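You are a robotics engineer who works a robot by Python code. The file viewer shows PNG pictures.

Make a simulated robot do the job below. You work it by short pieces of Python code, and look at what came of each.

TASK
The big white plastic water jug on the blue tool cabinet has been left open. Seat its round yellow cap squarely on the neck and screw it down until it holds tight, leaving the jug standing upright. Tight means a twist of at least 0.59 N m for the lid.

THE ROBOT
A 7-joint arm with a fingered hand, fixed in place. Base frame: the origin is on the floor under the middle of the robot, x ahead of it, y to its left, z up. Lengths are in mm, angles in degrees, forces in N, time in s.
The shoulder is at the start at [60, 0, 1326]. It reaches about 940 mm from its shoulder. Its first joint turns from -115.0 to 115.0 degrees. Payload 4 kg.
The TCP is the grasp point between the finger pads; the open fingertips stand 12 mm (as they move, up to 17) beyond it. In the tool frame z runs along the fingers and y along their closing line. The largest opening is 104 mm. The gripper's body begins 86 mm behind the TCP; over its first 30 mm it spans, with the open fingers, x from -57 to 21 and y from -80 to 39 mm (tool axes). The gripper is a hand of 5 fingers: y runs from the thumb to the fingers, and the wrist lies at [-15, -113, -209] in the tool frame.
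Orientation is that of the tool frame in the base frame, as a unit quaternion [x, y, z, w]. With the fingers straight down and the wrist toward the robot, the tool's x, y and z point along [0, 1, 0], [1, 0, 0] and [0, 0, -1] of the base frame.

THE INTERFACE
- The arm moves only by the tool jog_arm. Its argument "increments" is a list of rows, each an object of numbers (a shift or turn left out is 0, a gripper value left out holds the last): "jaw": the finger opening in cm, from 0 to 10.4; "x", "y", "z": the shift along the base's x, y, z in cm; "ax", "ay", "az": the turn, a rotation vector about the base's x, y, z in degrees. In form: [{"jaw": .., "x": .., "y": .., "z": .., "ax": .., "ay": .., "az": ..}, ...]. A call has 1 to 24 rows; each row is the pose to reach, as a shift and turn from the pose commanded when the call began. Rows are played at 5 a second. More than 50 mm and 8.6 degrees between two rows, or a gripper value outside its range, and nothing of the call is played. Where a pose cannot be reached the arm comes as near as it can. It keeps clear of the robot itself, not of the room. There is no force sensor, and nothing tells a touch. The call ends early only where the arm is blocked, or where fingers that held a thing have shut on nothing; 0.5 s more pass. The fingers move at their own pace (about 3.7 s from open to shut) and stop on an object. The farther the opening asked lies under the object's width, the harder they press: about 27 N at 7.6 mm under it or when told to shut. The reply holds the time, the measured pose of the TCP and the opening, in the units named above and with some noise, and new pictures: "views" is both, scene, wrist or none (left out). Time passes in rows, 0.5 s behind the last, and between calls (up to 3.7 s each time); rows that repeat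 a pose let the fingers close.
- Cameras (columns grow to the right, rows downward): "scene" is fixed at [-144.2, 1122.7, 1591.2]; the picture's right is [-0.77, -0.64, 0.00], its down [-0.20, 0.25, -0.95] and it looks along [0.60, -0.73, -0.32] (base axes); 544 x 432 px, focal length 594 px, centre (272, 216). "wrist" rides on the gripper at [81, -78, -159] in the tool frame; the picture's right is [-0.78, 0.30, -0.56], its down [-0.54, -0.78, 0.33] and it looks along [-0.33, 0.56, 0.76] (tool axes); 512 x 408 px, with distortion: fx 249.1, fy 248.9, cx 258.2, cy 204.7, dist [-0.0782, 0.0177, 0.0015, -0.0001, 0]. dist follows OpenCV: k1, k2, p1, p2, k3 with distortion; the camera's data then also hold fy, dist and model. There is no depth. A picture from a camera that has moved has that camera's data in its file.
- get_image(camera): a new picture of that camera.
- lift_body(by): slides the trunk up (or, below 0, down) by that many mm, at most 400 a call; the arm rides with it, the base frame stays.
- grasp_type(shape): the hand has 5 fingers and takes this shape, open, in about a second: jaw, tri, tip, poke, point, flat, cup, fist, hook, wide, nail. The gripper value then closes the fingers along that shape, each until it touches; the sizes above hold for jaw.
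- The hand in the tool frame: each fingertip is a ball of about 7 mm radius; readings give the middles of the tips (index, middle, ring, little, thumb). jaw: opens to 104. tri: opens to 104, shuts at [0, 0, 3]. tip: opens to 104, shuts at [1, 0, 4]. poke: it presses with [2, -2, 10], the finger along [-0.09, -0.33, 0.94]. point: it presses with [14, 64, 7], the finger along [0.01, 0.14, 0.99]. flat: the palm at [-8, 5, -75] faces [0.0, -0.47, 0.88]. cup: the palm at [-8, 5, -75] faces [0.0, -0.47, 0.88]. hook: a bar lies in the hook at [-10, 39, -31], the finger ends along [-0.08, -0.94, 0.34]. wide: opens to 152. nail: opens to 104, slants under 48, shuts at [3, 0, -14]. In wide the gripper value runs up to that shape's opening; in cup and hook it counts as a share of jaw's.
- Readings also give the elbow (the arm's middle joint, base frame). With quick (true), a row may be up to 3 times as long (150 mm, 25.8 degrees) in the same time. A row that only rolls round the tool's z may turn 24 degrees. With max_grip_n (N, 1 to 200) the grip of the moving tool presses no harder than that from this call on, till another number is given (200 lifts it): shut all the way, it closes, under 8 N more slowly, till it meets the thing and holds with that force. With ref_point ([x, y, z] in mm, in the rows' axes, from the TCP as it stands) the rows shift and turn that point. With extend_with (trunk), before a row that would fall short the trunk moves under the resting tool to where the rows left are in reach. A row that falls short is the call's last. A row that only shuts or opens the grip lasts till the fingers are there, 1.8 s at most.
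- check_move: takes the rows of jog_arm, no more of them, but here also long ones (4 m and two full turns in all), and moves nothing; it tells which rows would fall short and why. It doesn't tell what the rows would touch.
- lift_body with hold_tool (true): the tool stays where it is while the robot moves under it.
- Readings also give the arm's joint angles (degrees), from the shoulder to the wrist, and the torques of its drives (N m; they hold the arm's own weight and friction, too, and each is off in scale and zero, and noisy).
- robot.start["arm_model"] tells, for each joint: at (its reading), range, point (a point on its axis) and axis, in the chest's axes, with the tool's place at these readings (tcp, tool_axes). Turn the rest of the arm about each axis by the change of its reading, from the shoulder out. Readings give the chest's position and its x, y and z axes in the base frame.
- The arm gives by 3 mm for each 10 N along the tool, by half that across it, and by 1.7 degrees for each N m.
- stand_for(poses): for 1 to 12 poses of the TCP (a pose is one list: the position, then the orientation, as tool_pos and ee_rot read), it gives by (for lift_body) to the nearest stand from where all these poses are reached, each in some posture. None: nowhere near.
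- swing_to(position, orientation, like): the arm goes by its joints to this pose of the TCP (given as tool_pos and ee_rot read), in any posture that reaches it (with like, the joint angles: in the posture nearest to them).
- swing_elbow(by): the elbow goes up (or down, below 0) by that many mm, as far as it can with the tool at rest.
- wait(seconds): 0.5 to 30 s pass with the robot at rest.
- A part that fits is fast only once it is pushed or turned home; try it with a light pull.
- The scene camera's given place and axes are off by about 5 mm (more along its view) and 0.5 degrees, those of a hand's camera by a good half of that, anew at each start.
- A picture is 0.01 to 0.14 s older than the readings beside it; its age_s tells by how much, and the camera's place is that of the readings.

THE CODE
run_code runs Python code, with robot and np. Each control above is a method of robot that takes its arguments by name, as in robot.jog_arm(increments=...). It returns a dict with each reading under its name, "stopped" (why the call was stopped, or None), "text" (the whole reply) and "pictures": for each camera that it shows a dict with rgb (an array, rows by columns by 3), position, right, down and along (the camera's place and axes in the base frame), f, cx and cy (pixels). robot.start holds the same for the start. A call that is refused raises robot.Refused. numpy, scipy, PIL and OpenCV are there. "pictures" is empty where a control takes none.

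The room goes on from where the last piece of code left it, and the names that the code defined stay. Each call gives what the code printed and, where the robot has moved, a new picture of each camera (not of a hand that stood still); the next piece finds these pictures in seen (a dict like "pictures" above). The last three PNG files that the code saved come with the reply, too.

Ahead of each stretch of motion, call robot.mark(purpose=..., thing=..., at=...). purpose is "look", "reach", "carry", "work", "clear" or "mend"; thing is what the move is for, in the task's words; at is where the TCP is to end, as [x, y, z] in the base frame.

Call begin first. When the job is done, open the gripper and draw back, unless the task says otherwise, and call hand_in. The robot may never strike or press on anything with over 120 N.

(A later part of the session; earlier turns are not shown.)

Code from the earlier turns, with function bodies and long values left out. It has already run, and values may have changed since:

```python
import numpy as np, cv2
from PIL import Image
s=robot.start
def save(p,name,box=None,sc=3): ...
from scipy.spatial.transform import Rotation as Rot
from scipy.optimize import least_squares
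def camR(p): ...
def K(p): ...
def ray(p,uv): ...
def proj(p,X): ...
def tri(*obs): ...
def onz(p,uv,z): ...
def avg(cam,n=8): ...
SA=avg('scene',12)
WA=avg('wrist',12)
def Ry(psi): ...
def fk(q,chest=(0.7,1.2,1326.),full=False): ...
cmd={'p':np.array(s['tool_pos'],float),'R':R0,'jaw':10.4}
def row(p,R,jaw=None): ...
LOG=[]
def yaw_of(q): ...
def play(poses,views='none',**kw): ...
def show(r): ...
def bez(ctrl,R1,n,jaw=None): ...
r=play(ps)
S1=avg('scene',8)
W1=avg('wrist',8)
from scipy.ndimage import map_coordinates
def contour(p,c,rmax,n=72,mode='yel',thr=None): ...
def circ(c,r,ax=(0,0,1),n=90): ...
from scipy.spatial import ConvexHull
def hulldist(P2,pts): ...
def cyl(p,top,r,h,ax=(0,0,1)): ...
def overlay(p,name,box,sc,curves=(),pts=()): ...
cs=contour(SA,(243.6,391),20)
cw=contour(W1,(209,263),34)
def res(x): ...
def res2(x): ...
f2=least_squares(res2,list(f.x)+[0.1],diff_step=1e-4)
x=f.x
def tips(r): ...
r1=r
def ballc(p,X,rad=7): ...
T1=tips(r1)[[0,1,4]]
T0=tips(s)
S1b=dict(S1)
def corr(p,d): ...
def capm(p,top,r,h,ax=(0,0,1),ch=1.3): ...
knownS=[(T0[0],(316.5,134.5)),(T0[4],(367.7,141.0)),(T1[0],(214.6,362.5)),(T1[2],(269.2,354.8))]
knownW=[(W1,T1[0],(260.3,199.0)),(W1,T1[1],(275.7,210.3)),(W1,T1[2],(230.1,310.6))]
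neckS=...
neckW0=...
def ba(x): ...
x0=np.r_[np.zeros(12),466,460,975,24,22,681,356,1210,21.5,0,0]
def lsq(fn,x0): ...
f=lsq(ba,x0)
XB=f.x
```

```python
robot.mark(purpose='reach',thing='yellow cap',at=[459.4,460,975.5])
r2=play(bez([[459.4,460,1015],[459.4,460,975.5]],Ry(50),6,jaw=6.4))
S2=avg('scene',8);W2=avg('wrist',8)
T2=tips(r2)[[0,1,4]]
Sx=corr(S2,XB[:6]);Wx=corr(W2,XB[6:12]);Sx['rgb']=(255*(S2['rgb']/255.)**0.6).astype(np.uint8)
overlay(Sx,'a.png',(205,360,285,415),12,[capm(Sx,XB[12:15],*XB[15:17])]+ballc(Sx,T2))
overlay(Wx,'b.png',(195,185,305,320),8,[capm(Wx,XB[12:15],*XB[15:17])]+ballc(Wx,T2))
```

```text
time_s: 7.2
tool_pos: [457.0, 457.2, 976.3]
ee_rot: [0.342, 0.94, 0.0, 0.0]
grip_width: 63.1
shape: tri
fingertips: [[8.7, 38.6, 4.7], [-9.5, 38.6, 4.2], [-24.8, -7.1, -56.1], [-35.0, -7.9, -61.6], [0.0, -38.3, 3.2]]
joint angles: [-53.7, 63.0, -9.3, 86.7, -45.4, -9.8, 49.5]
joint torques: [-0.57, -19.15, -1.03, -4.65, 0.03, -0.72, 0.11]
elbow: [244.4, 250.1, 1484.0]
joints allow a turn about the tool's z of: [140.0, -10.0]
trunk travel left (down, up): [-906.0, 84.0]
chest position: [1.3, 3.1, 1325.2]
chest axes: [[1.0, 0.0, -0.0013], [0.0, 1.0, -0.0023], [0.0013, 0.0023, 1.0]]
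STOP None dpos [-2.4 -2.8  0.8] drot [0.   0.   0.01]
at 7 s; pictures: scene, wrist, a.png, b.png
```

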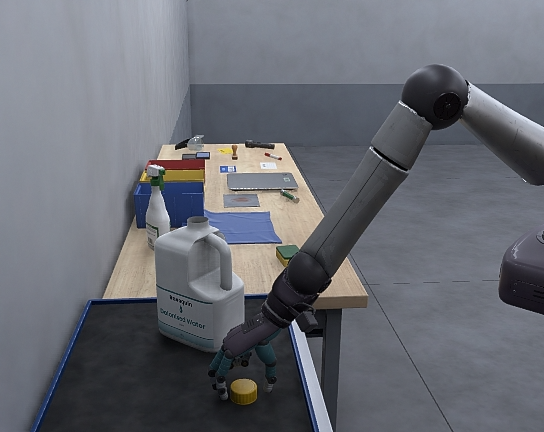

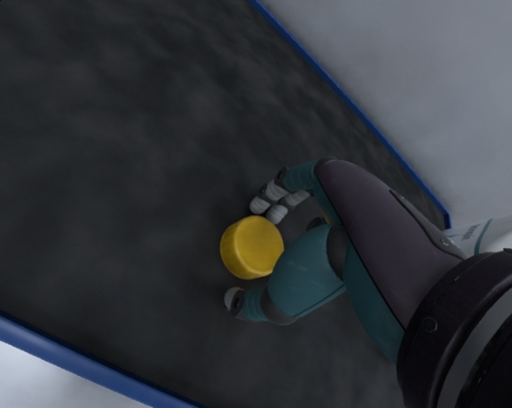

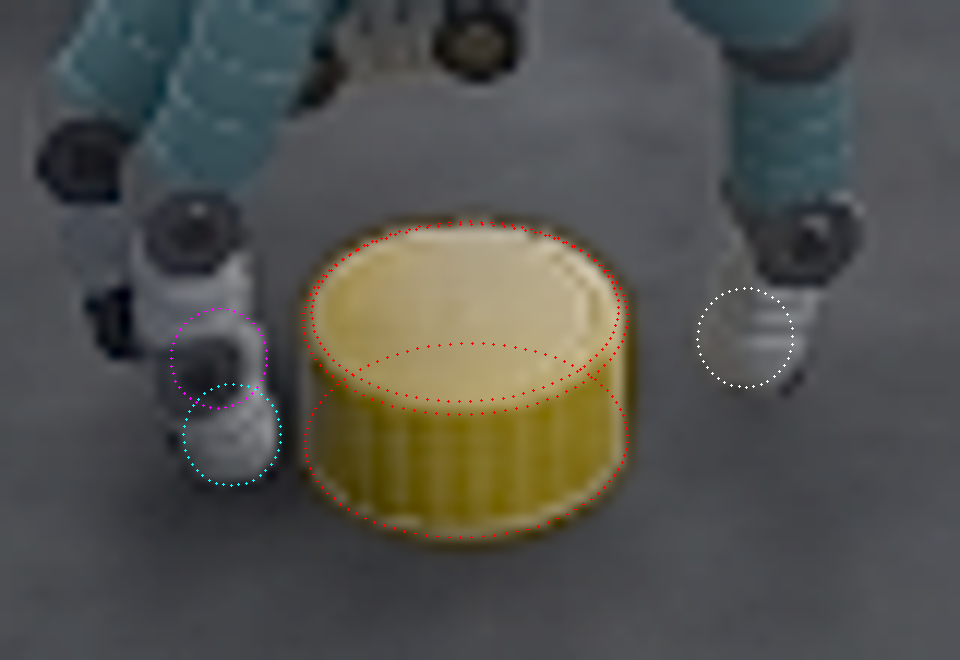

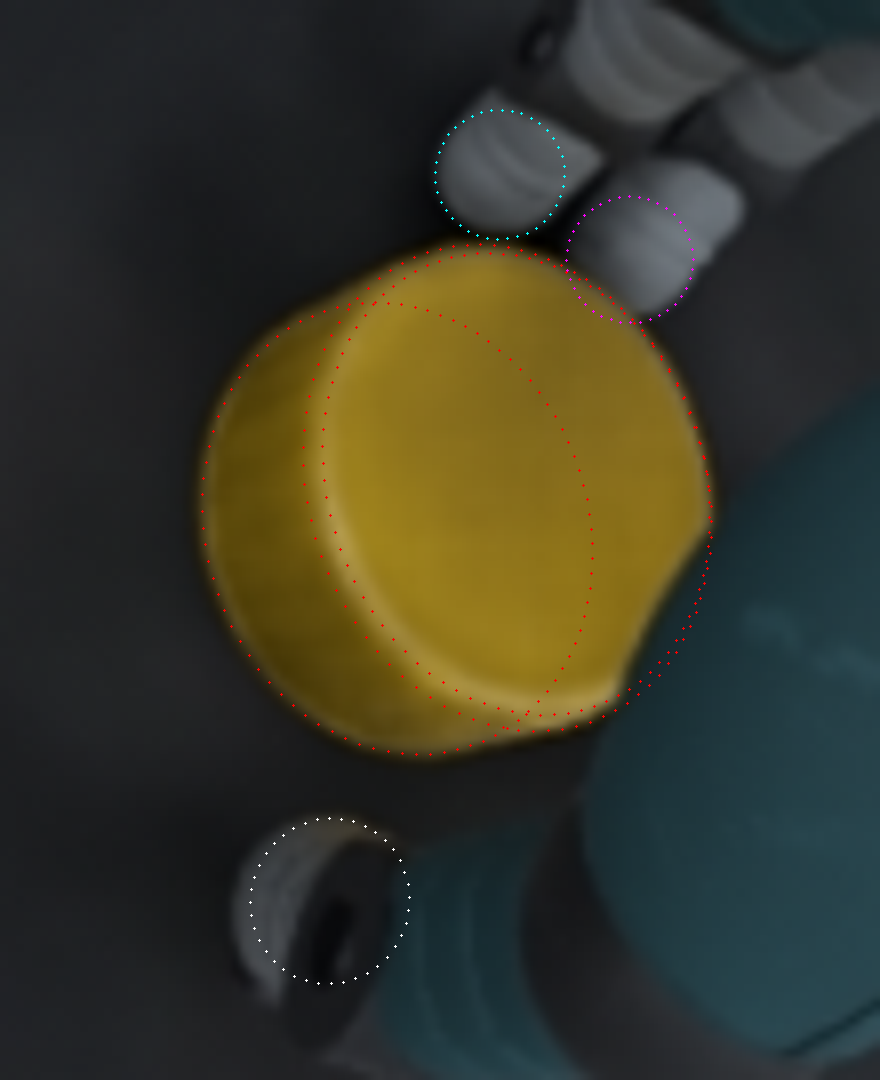

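```python
print(W2['position'],robot.get_image(camera='wrist')['pictures']['wrist']['position'])
robot.mark(purpose='reach',thing='yellow cap',at=[459.4,460,975.5])
r3=play([(cmd['p'],cmd['R'],3.4)])
S3=avg('scene',8);W3=avg('wrist',8)
T3=tips(r3)[[0,1,4]]
Sx=corr(S3,XB[:6]);Wx=corr(W3,XB[6:12]);Sx['rgb']=(255*(S3['rgb']/255.)**0.6).astype(np.uint8)
overlay(Sx,'a.png',(205,360,285,415),12,[capm(Sx,XB[12:15],*XB[15:17])]+ballc(Sx,T3))
overlay(Wx,'b.png',(195,185,305,320),8,[capm(Wx,XB[12:15],*XB[15:17])]+ballc(Wx,T3))
```

```text
[ 344.5  449.7 1135.3] [ 344.5  449.7 1135.3]
time_s: 8.6
tool_pos: [456.9, 457.3, 976.4]
ee_rot: [0.342, 0.94, -0.001, 0.001]
grip_width: 36.9
shape: tri
fingertips: [[8.0, 28.4, 4.6], [-9.3, 27.9, 3.9], [-25.1, -7.6, -62.9], [-35.5, -6.9, -68.0], [0.4, -26.9, 2.4]]
joint angles: [-53.7, 63.0, -9.4, 86.7, -45.4, -9.8, 49.6]
joint torques: [-0.36, -19.74, -1.12, -5.01, 0.01, -0.56, 0.04]
elbow: [244.4, 250.3, 1482.4]
joints allow a turn about the tool's z of: [140.0, -10.0]
trunk travel left (down, up): [-906.0, 84.0]
chest position: [1.2, 3.1, 1325.2]
chest axes: [[1.0, 0.0, -0.0013], [0.0, 1.0, -0.0023], [0.0013, 0.0023, 1.0]]
STOP None dpos [-2.5 -2.7  0.9] drot [-0.15 -0.07  0.01]
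at 9 s; pictures: scene, wrist, a.png, b.png
```

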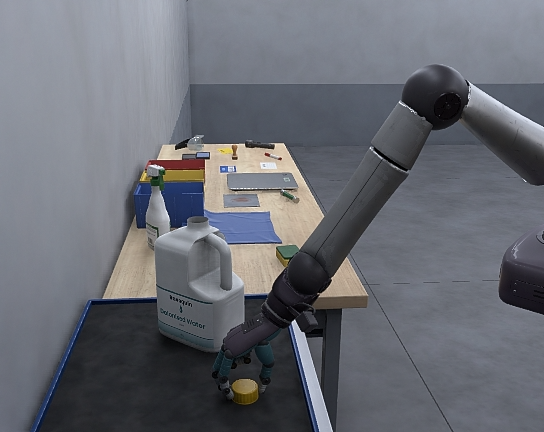

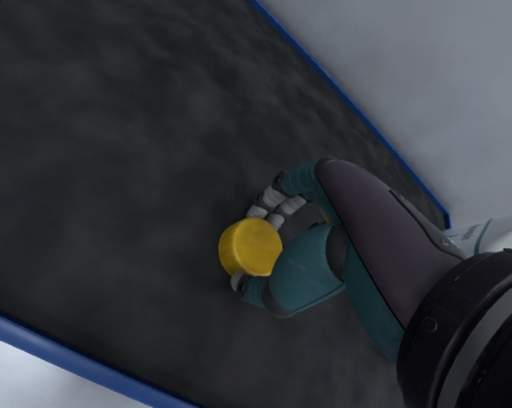

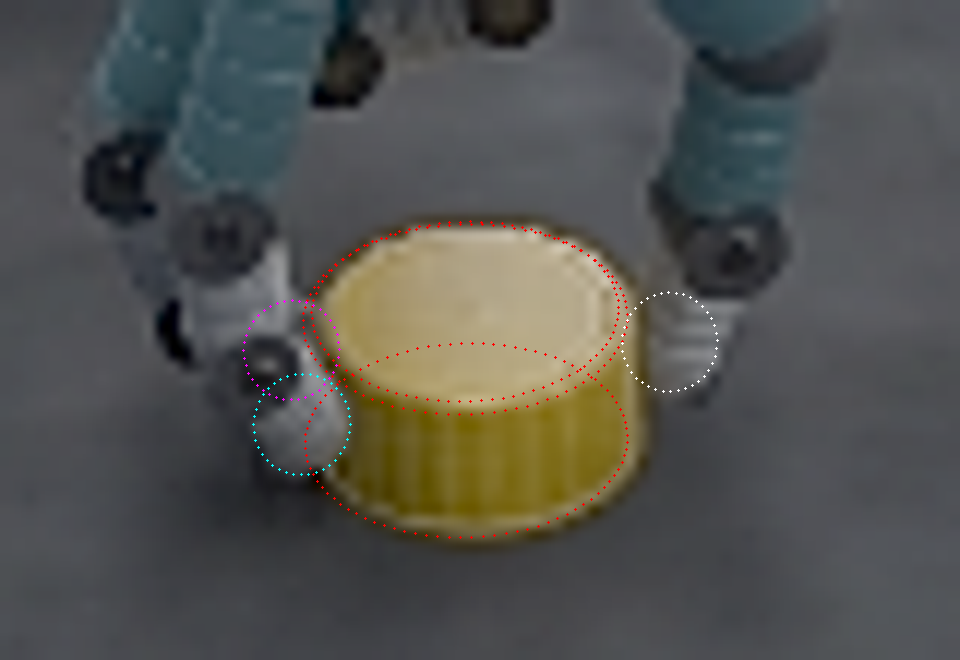

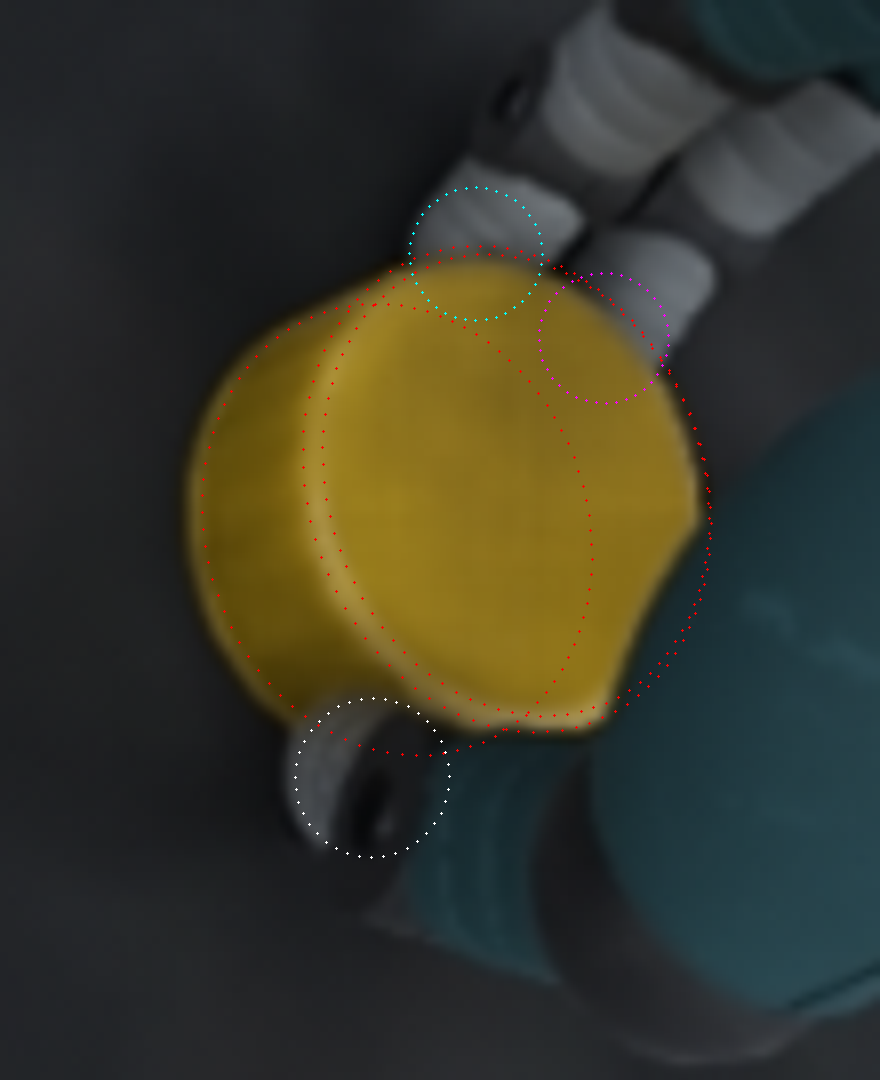

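```python
ps=bez([[459,460,1230],[540,420,1345],[675.5,353,1322]],Ry(80),18)
print(max(np.linalg.norm(ps[i+1][0]-ps[i][0]) for i in range(len(ps)-1)))
ext=[([675.5,353,1230],Ry(a)) for a in [80,50,20,-10,-40,-50]]
print(robot.check_move(increments=[row(*p) for p in ps+ext])['text'])
for p in ps: print(p[0])
# postures available round the neck
def ik(P,Rr,q0,chest=(1.2,3,1325.2),w=0.002):
    fn=lambda q: np.r_[fk(q,chest)[0]-P,300*Rot.from_matrix(fk(q,chest)[1]@Rr.as_matrix().T).as_rotvec(),w*(q-q0)]
    return least_squares(fn,q0).x
q=np.array(r3['joint angles'])
for p in ps+[([675.5,353,1230],Ry(a)) for a in range(80,-51,-10)]:
    q=ik(np.array(p[0]),p[1],q);print(q.round(0))
```

```text
37.31271222762875
every row is in reach
fingertips at the last pose, as now bent (base frame): [[699.0, 335.0, 1227.0], [686.0, 324.0, 1227.0], [651.0, 340.0, 1294.0], [643.0, 333.0, 1299.0], [658.0, 372.0, 1228.0]]
[459.43 459.98 985.59]
[ 459.66  459.85 1001.73]
[ 460.34  459.5  1023.16]
[ 461.79  458.76 1049.09]
[ 464.42  457.45 1078.71]
[ 468.66  455.33 1111.15]
[ 475.06  452.15 1145.47]
[ 484.21  447.61 1180.58]
[ 496.75  441.39 1215.17]
[ 513.24  433.23 1247.61]
[ 533.9   423.01 1275.95]
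[ 558.12  411.03 1298.19]
[ 584.19  398.14 1313.21]
[ 609.8   385.48 1321.45]
[ 632.9   374.06 1324.58]
[ 652.11  364.56 1324.63]
[ 666.53  357.43 1323.33]
[ 675.5  353.  1322. ]
[-51.  62.  -6.  86. -48.  -7.  49.]
[-48.  60.  -2.  87. -51.  -5.  49.]
[-43.  57.   4.  88. -55.  -2.  47.]
[-36.  54.  13.  88. -57.   3.  42.]
[-29.  53.  23.  89. -56.   9.  34.]
[-22.  52.  33.  88. -54.  15.  26.]
[-16.  51.  41.  87. -50.  20.  18.]
[-11.  51.  49.  85. -47.  26.  10.]
[ -6.  51.  55.  82. -44.  33.   2.]
[ -3.  52.  60.  77. -41.  39.  -5.]
[ -2.  53.  64.  72. -39.  45. -12.]
[ -1.  55.  66.  65. -37.  51. -19.]
[ -1.  57.  68.  58. -36.  57. -25.]
[ -2.  60.  69.  50. -35.  62. -31.]
[ -4.  62.  69.  42. -35.  67. -37.]
[ -6.  65.  69.  35. -35.  71. -42.]
[ -8.  67.  69.  28. -35.  75. -46.]
[-10.  68.  69.  23. -35.  77. -48.]
[ -4.  73.  68.  37. -36.  65. -48.]
[ -2.  69.  65.  45. -38.  57. -35.]
[ -1.  66.  60.  51. -39.  50. -22.]
[ -2.  62.  54.  55. -41.  44.  -8.]
[ -5.  58.  47.  58. -44.  41.   7.]
[ -9.  55.  40.  60. -46.  40.  22.]
[-14.  53.  34.  60. -49.  41.  36.]
[-18.  52.  28.  59. -51.  45.  49.]
[-22.  53.  24.  57. -52.  50.  59.]
[-26.  54.  21.  53. -53.  56.  68.]
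[-29.  57.  18.  48. -52.  64.  76.]
[-32.  60.  16.  41. -51.  72.  82.]
[-34.  65.  15.  32. -50.  81.  87.]
[-37.  72.  14.  18. -50.  91.  90.]
at 9 s; pictures: scene, wrist
```

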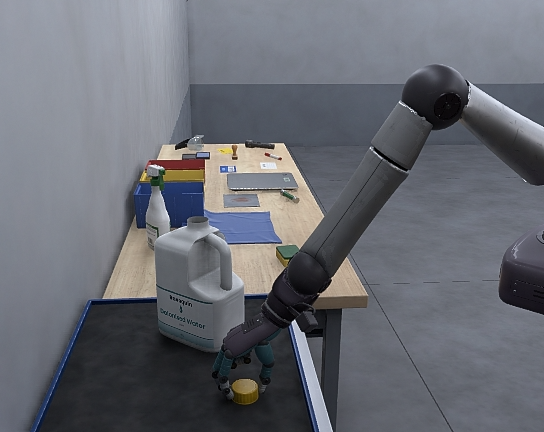

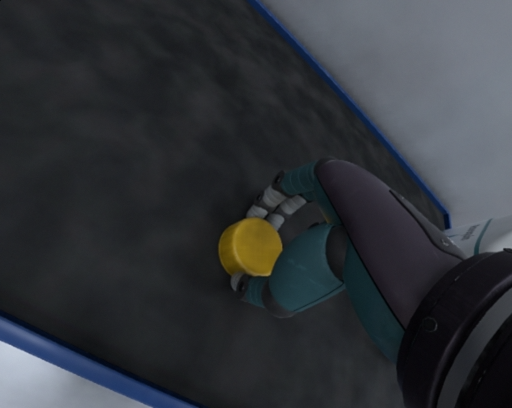

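```python
robot.mark(purpose='carry',thing='yellow cap',at=[675.5,353,1228])
r4=play(bez([[459,460,1230],[540,420,1340],[675.5,353,1315]],Ry(70),17))
S4=avg('scene',8);W4=avg('wrist',8)
T4=tips(r4)[[0,1,4]]
Sx=corr(S4,XB[:6]);Wx=corr(W4,XB[6:12])
overlay(Sx,'a.png',(160,135,240,240),10,[proj(Sx,circ(XB[17:20],XB[20]))]+ballc(Sx,T4))
overlay(Wx,'b.png',(165,185,305,320),7,[proj(Wx,circ(XB[17:20],XB[20]))]+ballc(Wx,T4))
```

```text
time_s: 10.4
tool_pos: [473.6, 453.3, 1134.6]
ee_rot: [0.287, 0.958, 0.0, 0.001]
grip_width: 33.0
shape: tri
fingertips: [[8.2, 23.8, 3.8], [-8.1, 24.1, 5.4], [-25.1, -6.2, -56.4], [-36.0, -8.2, -62.6], [-0.2, -25.1, 2.9]]
joint angles: [-18.8, 50.0, 37.4, 88.3, -56.3, 18.5, 28.8]
joint torques: [0.26, -17.04, 4.59, -6.01, -0.21, -0.69, 0.04]
elbow: [315.4, 90.4, 1550.9]
joints allow a turn about the tool's z of: [150.0, -120.0]
trunk travel left (down, up): [-906.0, 84.0]
chest position: [1.5, 1.6, 1326.0]
chest axes: [[1.0, 0.0, -0.0016], [0.0, 1.0, -0.0016], [0.0016, 0.0016, 1.0]]
stopped in row 7: the held thing left the tool; the commanded pose is now the measured one
STOP stopped in row 7: the held thing left the tool; the commanded pose is now the measured one dpos [-201.9  100.3 -180.4] drot [ -0.02  -0.11 -13.35]
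at 11 s; pictures: scene, wrist, a.png, b.png
```

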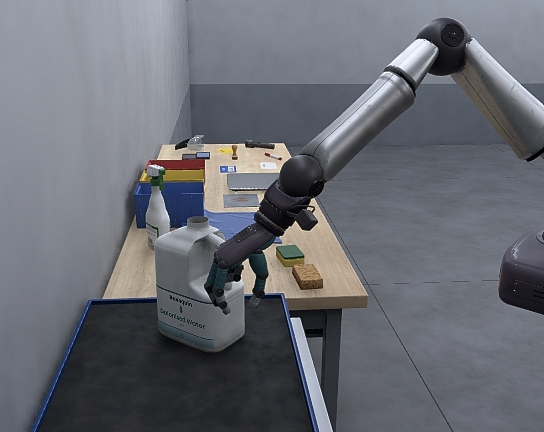

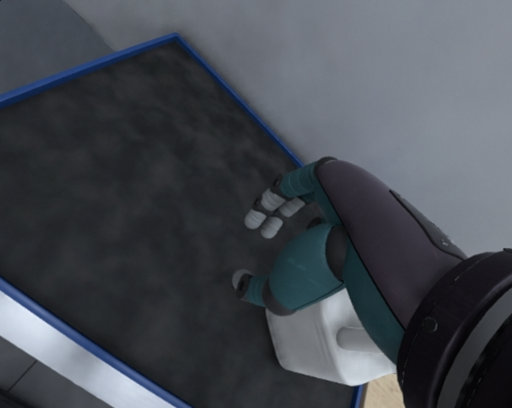

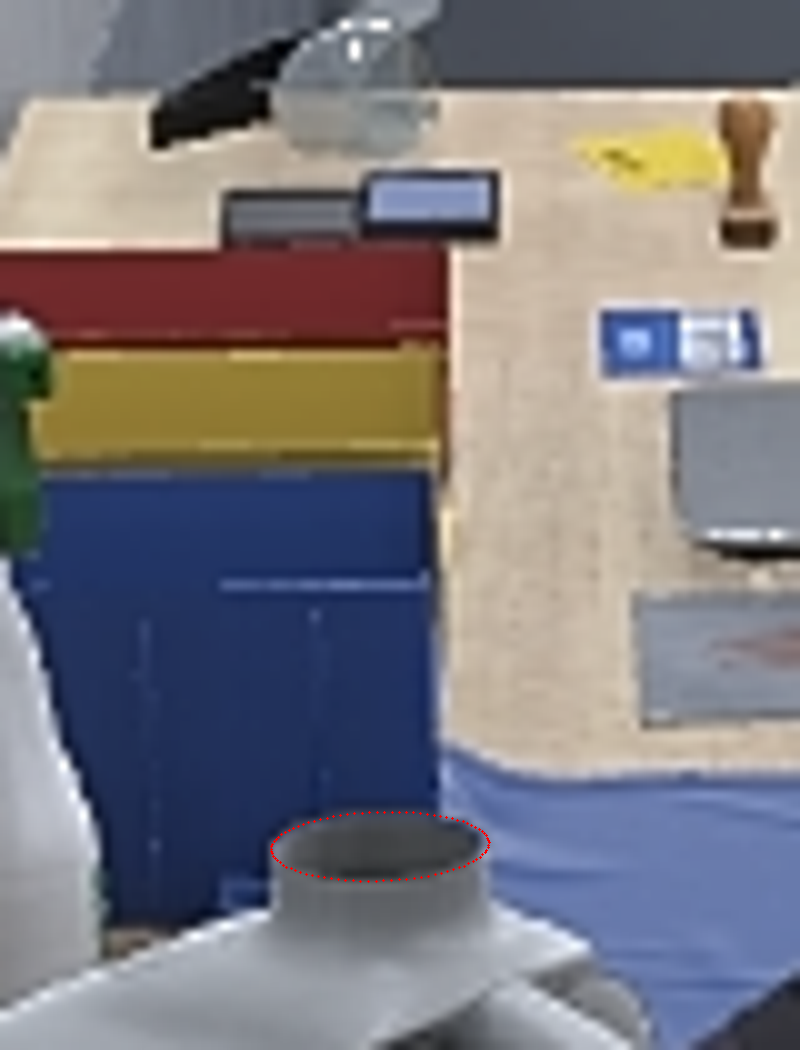

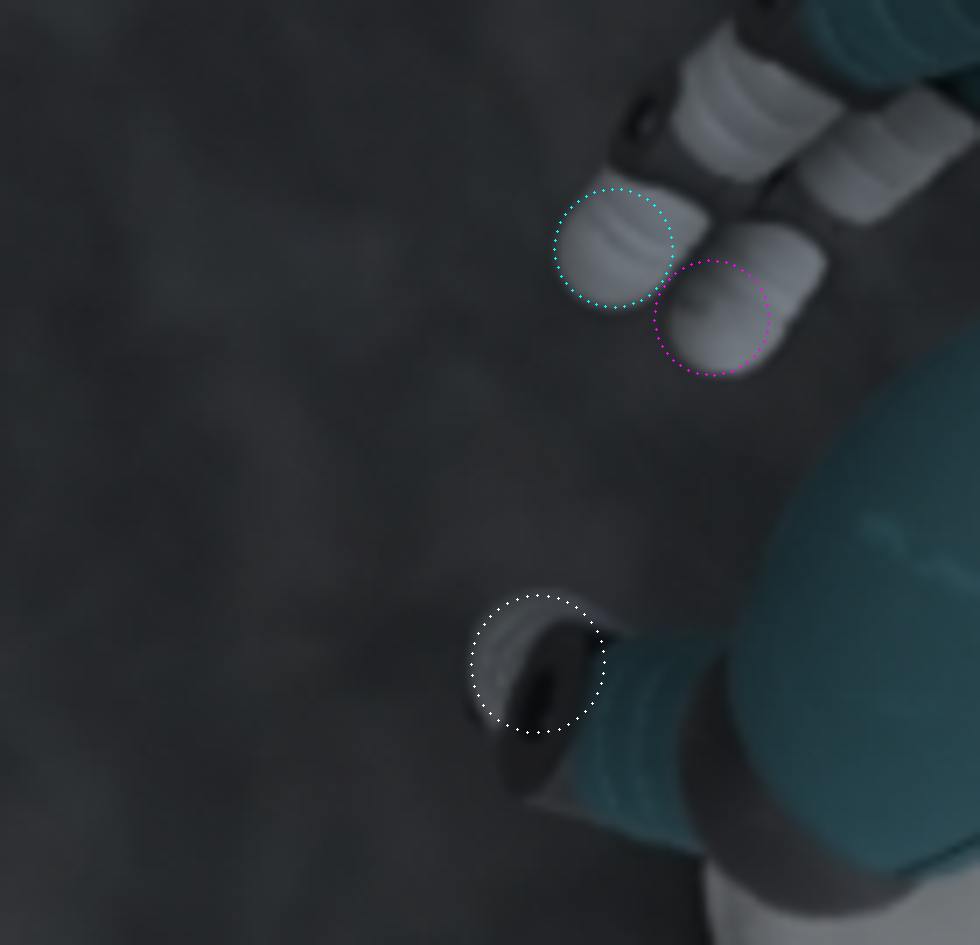

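```python
cmd['p']=np.array(r4['tool_pos'],float);cmd['R']=Rot.from_quat(r4['ee_rot'])
S4=avg('scene',12);W4=avg('wrist',12)
def gam(p,g=0.6): return (255*(p['rgb']/255.)**g).astype(np.uint8)
save(gam(S4),'a.png',None,2.2);save(gam(W4),'b.png',None,2.2)
d=np.abs(S4['rgb'].astype(int)-SA['rgb'].astype(int)).clip(0,63)*4
save(d.astype(np.uint8),'c.png',None,2)
def yellow(p,t=25):
    im=p['rgb'].astype(float);ch=(im[...,0]+im[...,1])/2-im[...,2];m=(ch>t)&(ch>0.4*im[...,0])
    n,l,st,ce=cv2.connectedComponentsWithStats(m.astype(np.uint8));return [(ce[i].round(1)+.5,st[i,4]) for i in range(1,n)]
print(yellow(S4));print(yellow(W4,15))
```

```text
[(array([228.2, 150.9]), np.int32(76)), (array([266.5, 154.8]), np.int32(3)), (array([234.6, 158.1]), np.int32(9)), (array([280.8, 158.8]), np.int32(3)), (array([204.5, 166.5]), np.int32(1)), (array([184.3, 175.3]), np.int32(467)), (array([145.2, 178.3]), np.int32(58)), (array([289.6, 261.5]), np.int32(159)), (array([303.5, 257.5]), np.int32(1)), (array([296.5, 258.5]), np.int32(3)), (array([298.5, 265.5]), np.int32(1)), (array([296.4, 276. ]), np.int32(40)), (array([317.5, 273.5]), np.int32(1)), (array([308.5, 276.5]), np.int32(1)), (array([322.3, 280.3]), np.int32(4)), (array([302.5, 280.5]), np.int32(1)), (array([305. , 281.5]), np.int32(2)), (array([308.5, 280.5]), np.int32(1)), (array([310.5, 281.5]), np.int32(1)), (array([314.2, 282.1]), np.int32(7)), (array([318.5, 280.5]), np.int32(1)), (array([320.5, 281.5]), np.int32(1)), (array([309., 283.]), np.int32(2)), (array([312.5, 283.5]), np.int32(1)), (array([320.3, 286.1]), np.int32(13)), (array([305. , 285.6]), np.int32(10)), (array([310.5, 286.5]), np.int32(3)), (array([313.2, 286.2]), np.int32(3)), (array([306.5, 287.5]), np.int32(1)), (array([308.5, 286.5]), np.int32(1))]
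[]
at 11 s; pictures: a.png, b.png, c.png
```

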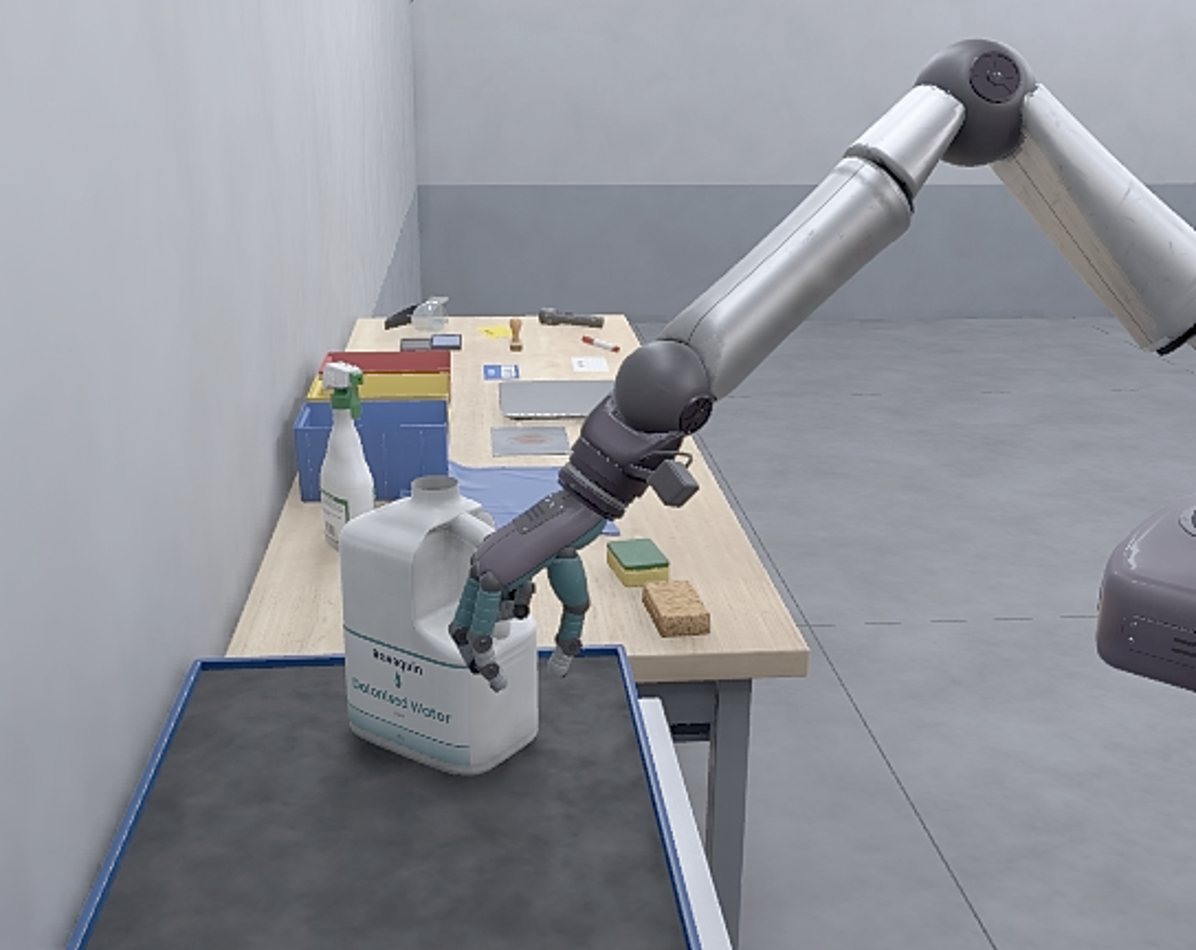

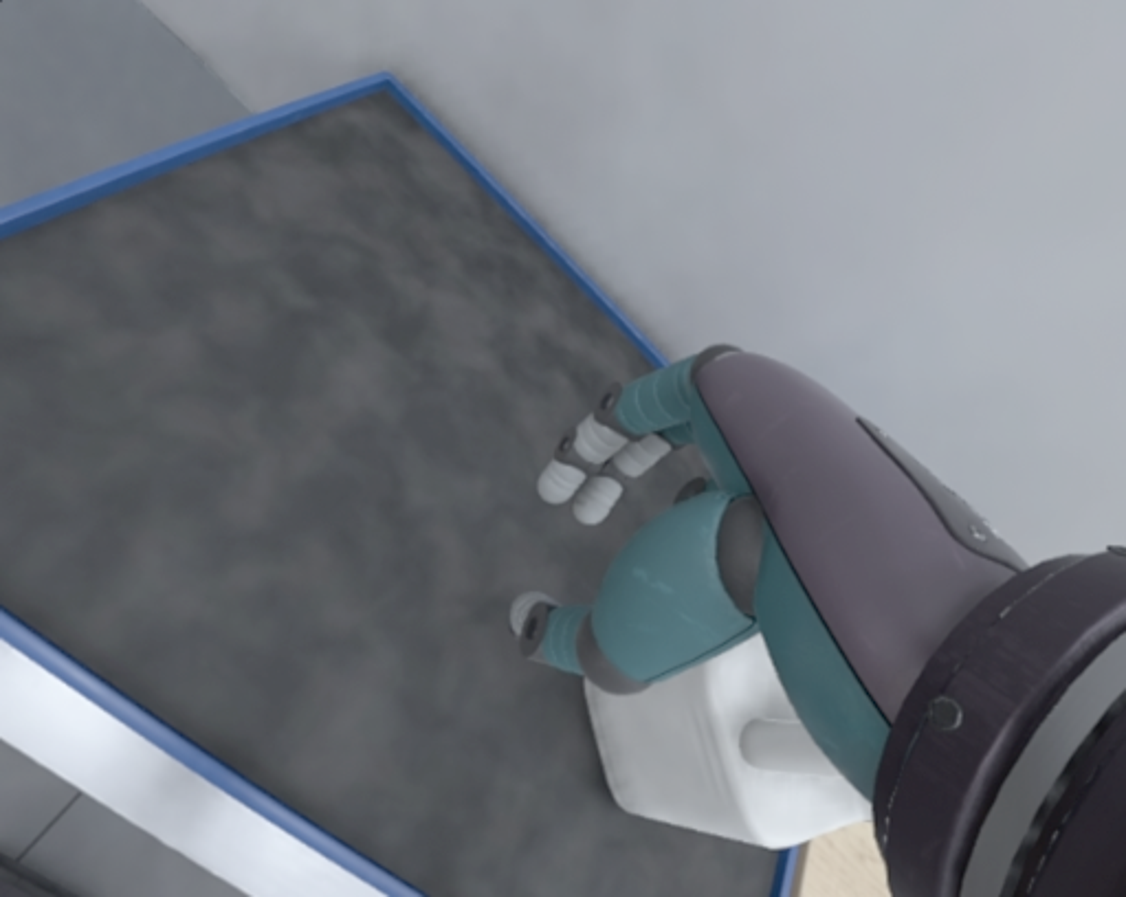

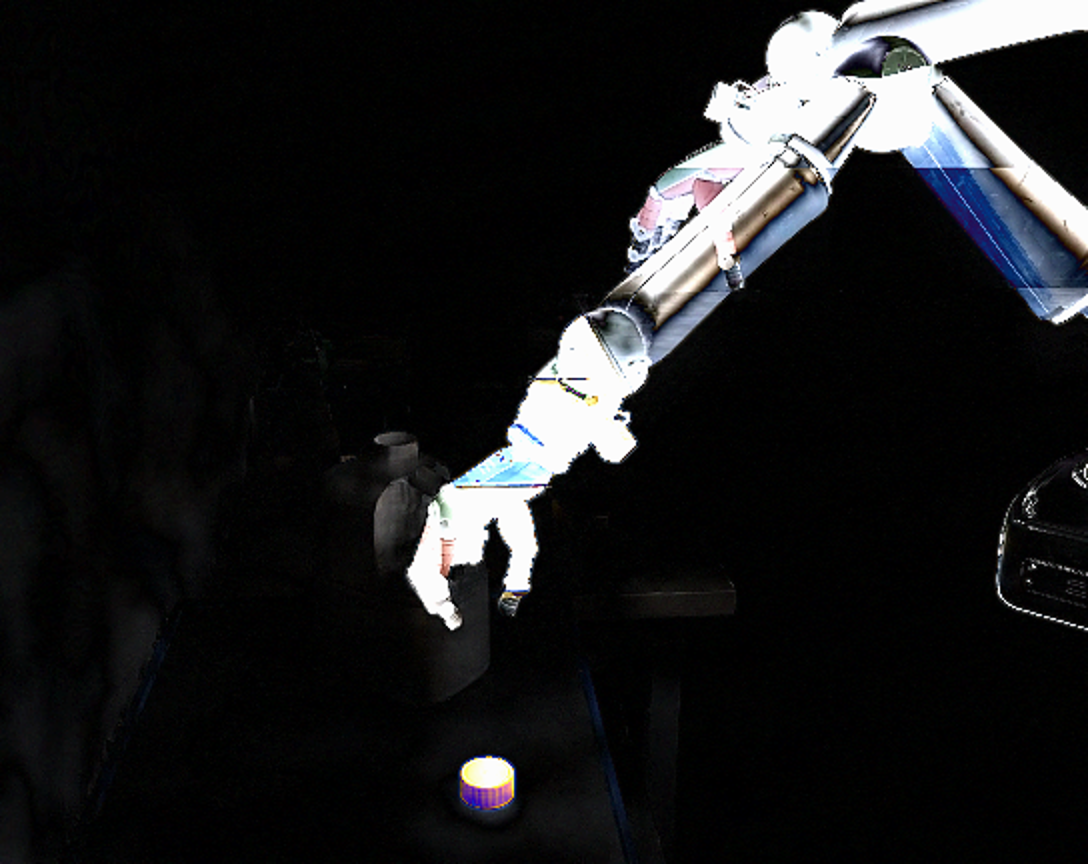

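```python
Sx=corr(S4,XB[:6]);Wx=corr(W4,XB[6:12])
C1=tri((corr(SA,XB[:6]),(283,294)),(corr(WA,XB[6:12]),(186.5,227.4)));C2=tri((corr(SA,XB[:6]),(88,300)),(corr(WA,XB[6:12]),(140.6,73)))
C3=onz(Wx,(176,34),970);print(C1,C2,C3,C1[0]+C3-C2[0])
def ortho(p,z,x0=0,x1=1100,y0=0,y1=1100,st=2):
    xs=np.arange(x1,x0,-st);ys=np.arange(y1,y0,-st);X,Y=np.meshgrid(xs,ys,indexing='ij')
    P=np.stack([X,Y,np.full_like(X,z)],-1).reshape(-1,3).astype(float);uv=proj(p,P)-.5
    uv[(P-p['position'])@p['along']<1]=-9
    uv=uv.reshape(len(xs),len(ys),2).astype(np.float32)
    return cv2.remap(gam(p),uv[...,0],uv[...,1],cv2.INTER_LINEAR)
Image.fromarray(np.hstack([ortho(Sx,962),ortho(Wx,962)])).save('a.png')
```

```text
(array([651.64, 107.96, 970.52]), [np.float64(0.8), np.float64(0.8)]) (array([972.68, 428.7 , 971.33]), [np.float64(0.7), np.float64(0.7)]) [494.5  896.86 970.  ] [173.46 576.12 969.19]
at 11 s; pictures: a.png
```

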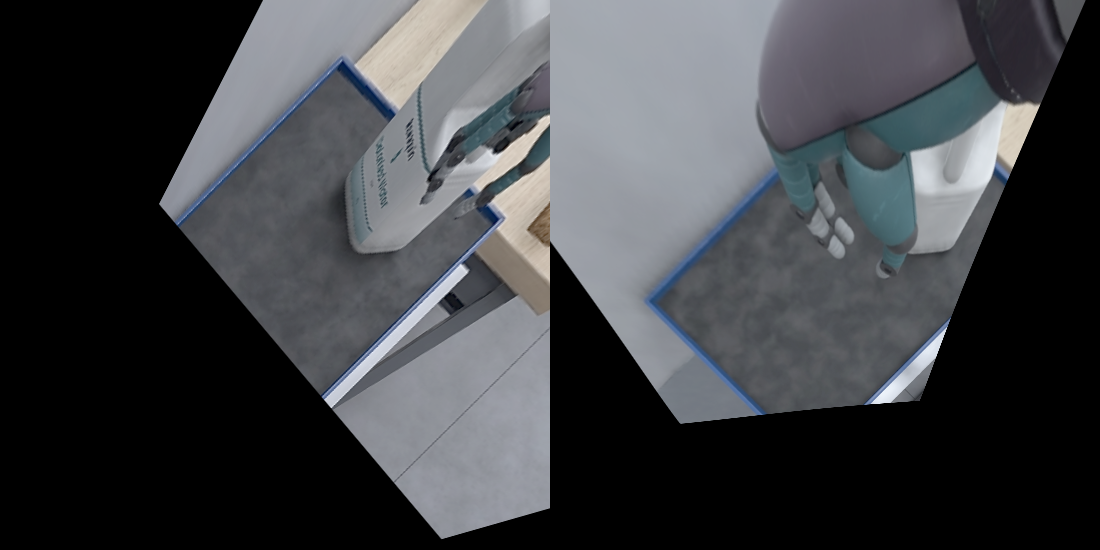

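```python
def play(poses,views='none',**kw):
    rows=[row(*p) for p in poses]
    r=robot.jog_arm(increments=rows,views=views,**kw) if views!='none' else robot.jog_arm(increments=rows,**kw)
    cmd['p']=np.array(poses[-1][0],float);cmd['R']=poses[-1][1]
    if len(poses[-1])>2 and poses[-1][2] is not None: cmd['jaw']=poses[-1][2]
    LOG.append((dict(cmd),r)); show(r)
    if r['stopped']: cmd['p']=np.array(r['tool_pos'],float);cmd['R']=Rot.from_quat(r['ee_rot'])
    return r
robot.mark(purpose='mend',thing='yellow cap',at=[340,570,1150])
r5=play(bez([[340,570,1150]],Ry(62),9,jaw=8.0))
```

```text
time_s: 13.5
tool_pos: [343.7, 569.4, 1150.1]
ee_rot: [0.244, 0.97, -0.003, 0.0]
grip_width: 78.9
shape: tri
fingertips: [[9.3, 47.0, 3.9], [-8.9, 47.0, 4.0], [-25.1, -6.2, -56.4], [-36.0, -8.2, -62.6], [-0.3, -48.4, 3.3]]
joint angles: [-41.5, 48.7, 32.1, 83.9, -59.3, 23.4, 44.1]
joint torques: [-0.14, -18.2, 3.47, -6.7, -0.34, -0.8, 0.11]
elbow: [258.1, 171.9, 1557.6]
joints allow a turn about the tool's z of: [120.0, -110.0]
trunk travel left (down, up): [-906.0, 84.0]
chest position: [1.9, 2.9, 1326.5]
chest axes: [[1.0, 0.0, -0.0012], [0.0, 1.0, -0.0022], [0.0012, 0.0022, 1.0]]
STOP None dpos [ 3.7 -0.6  0.1] drot [-0.33  0.08 -0.24]
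at 13 s; pictures: scene, wrist
```

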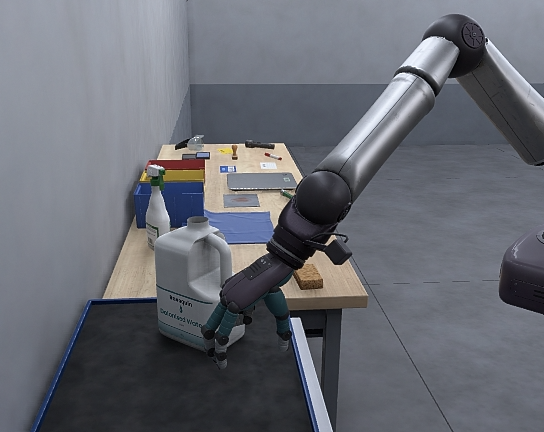

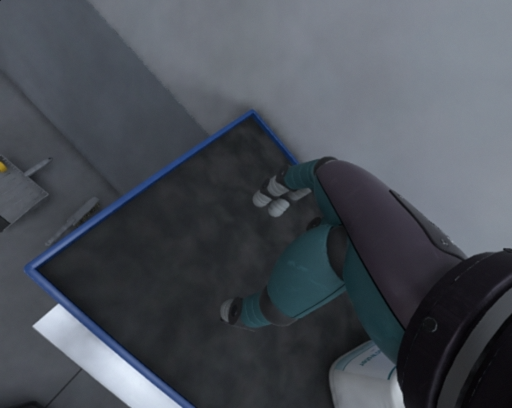

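```python
W5=avg('wrist',12);S5=avg('scene',6)
save(gam(W5),'a.png',(0,120,130,280),7)
Wx=corr(W5,XB[6:12])
print(yellow(W5,15),ray(Wx,(2,167)))
for z in [0,100,200,300,400,500,600]:
    print(z,onz(Wx,(2,167),z),[onz(Wx,uv,z)[:2] for uv in [(3,157),(49,194),(2,230)]])
```

```text
[(array([  2.6, 167.2]), np.int32(53))] (array([ 234.64,  538.08, 1310.52]), array([-0.25,  0.4 , -0.88]))
0 [-137.01 1138.64    0.  ] [array([-142.94, 1186.66]), array([  44.68, 1036.21]), array([-86.39, 863.24])]
100 [-108.65 1092.81  100.  ] [array([-114.13, 1137.17]), array([ 59.17, 998.2 ]), array([-61.89, 838.43])]
200 [ -80.29 1046.99  200.  ] [array([ -85.32, 1087.68]), array([ 73.67, 960.19]), array([-37.39, 813.62])]
300 [ -51.93 1001.16  300.  ] [array([ -56.51, 1038.19]), array([ 88.16, 922.18]), array([-12.9 , 788.81])]
400 [-23.57 955.34 400.  ] [array([-27.69, 988.7 ]), array([102.66, 884.17]), array([ 11.6, 764. ])]
500 [  4.79 909.51 500.  ] [array([  1.12, 939.21]), array([117.15, 846.16]), array([ 36.1 , 739.18])]
600 [ 33.15 863.68 600.  ] [array([ 29.93, 889.72]), array([131.65, 808.15]), array([ 60.59, 714.37])]
at 13 s; pictures: a.png
```

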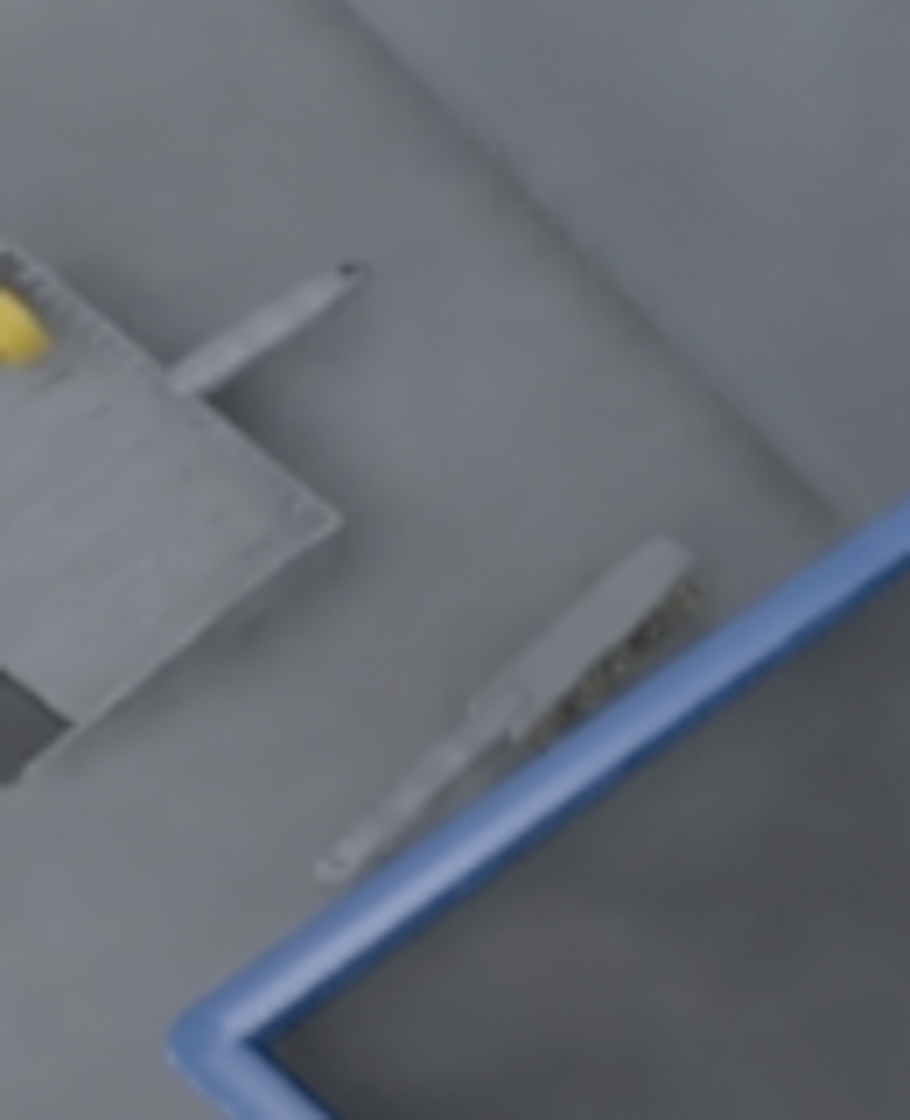

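```python
ps=bez([[190,700,1150],[-20,700,1080]],Ry(95),14)
print(robot.check_move(increments=[row(*p) for p in ps])['text'])
robot.mark(purpose='mend',thing='yellow cap',at=[-20,700,1080])
r6=play(ps)
W6=avg('wrist',12)
save(gam(W6),'a.png',None,2.2)
print(yellow(W6,15))
```

```text
every row is in reach
fingertips at the last pose, as now bent (base frame): [[-33.0, 746.0, 1077.0], [-15.0, 747.0, 1077.0], [6.0, 695.0, 1136.0], [17.0, 695.0, 1142.0], [-16.0, 652.0, 1077.0]]
time_s: 17.1
tool_pos: [-21.8, 701.7, 1080.8]
ee_rot: [-0.042, 0.999, -0.001, -0.001]
grip_width: 79.0
shape: tri
fingertips: [[9.3, 47.0, 3.9], [-8.9, 47.0, 4.0], [-25.1, -6.2, -56.4], [-36.0, -8.2, -62.6], [-0.3, -48.4, 3.3]]
joint angles: [-77.0, 66.1, 36.0, 65.2, -65.5, 27.1, 41.0]
joint torques: [0.14, -21.13, 4.4, -6.17, -0.3, -0.7, 0.05]
elbow: [132.9, 311.4, 1468.3]
joints allow a turn about the tool's z of: [80.0, -70.0]
trunk travel left (down, up): [-906.0, 84.0]
chest position: [-0.6, 3.0, 1326.0]
chest axes: [[1.0, 0.0, 0.0], [0.0, 1.0, -0.003], [0.0, 0.003, 1.0]]
STOP None dpos [-1.8  1.7  0.8] drot [-0.12  0.11 -0.19]
[(array([153.9, 206.9]), np.int32(63))]
at 17 s; pictures: scene, wrist, a.png
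```

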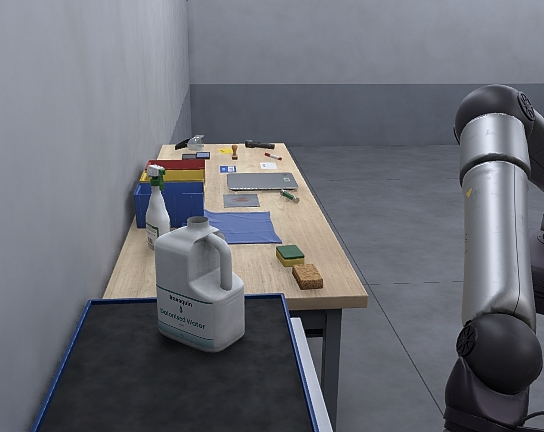

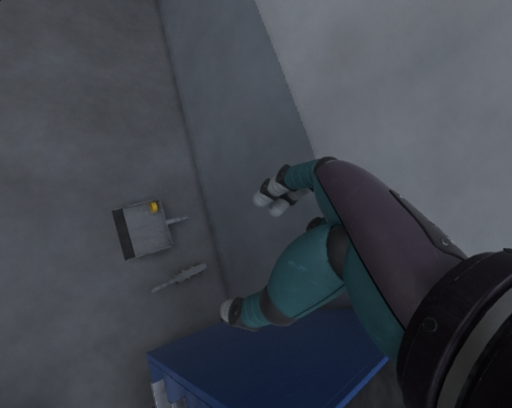

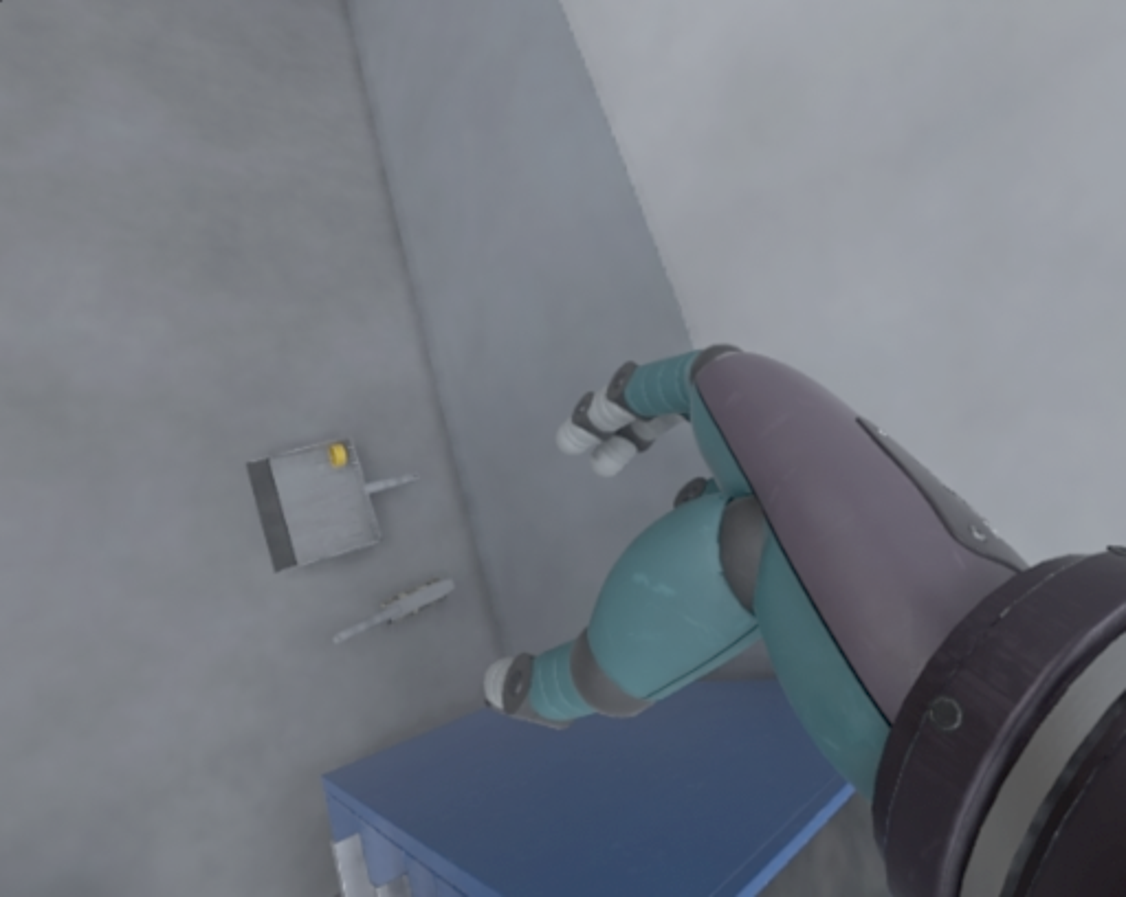

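```python
W5x=corr(W5,XB[6:12]);W6x=corr(W6,XB[6:12])
def stretch(p,box,lo=None,hi=None):
    a=p['rgb'][box[1]:box[3],box[0]:box[2]].astype(float)
    lo=np.percentile(a,0.5) if lo is None else lo;hi=np.percentile(a,99.7) if hi is None else hi
    return ((a-lo)/(hi-lo)*255).clip(0,255).astype(np.uint8)
save(stretch(W6,(100,185,220,305)),'a.png',None,9)
print('cap',tri((W5x,(1.5,166.5)),(W6x,(153.9,206.9))))
print('pan back corner',tri((W5x,(49,194)),(W6x,(173,246.5))))
print('pan handle',tri((W5x,(51.5,158.3)),(W6x,(189,217))))
print('brush handle end',tri((W5x,(46,245)),(W6x,(151.5,291.5))))
print('brush head end',tri((W5x,(97.5,198)),(W6x,(206,265))))
for uv in [(112.3,210.3),(124.5,260.5),(122,208),(135,257)]:
    X=onz(W6x,uv,0);print('lip',X,np.hypot(X[0]-60,X[1]))
print('cab',onz(W6x,(147,353),100))
```

```text
cap (array([-134.13, 1132.92,   17.17]), [np.float64(0.1), np.float64(0.1)])
pan back corner (array([  51.2 , 1013.74,   48.33]), [np.float64(3.9), np.float64(3.9)])
pan handle (array([  34.85, 1186.87,   49.83]), [np.float64(2.9), np.float64(2.9)])
brush handle end (array([ 76.05, 787.57,  80.34]), [np.float64(2.0), np.float64(2.0)])
brush head end (array([ 237.9 , 1021.74,   49.74]), [np.float64(0.7), np.float64(0.7)])
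lip [-271.26 1008.42    0.  ] 1061.4365145974882
lip [-89.47 850.53   0.  ] 863.5684728575253
lip [-245.84 1043.36    0.  ] 1087.2600681037013
lip [-61.65 887.25  -0.  ] 895.5500958798764
cab [186.05 581.8  100.  ]
at 17 s; pictures: a.png
```

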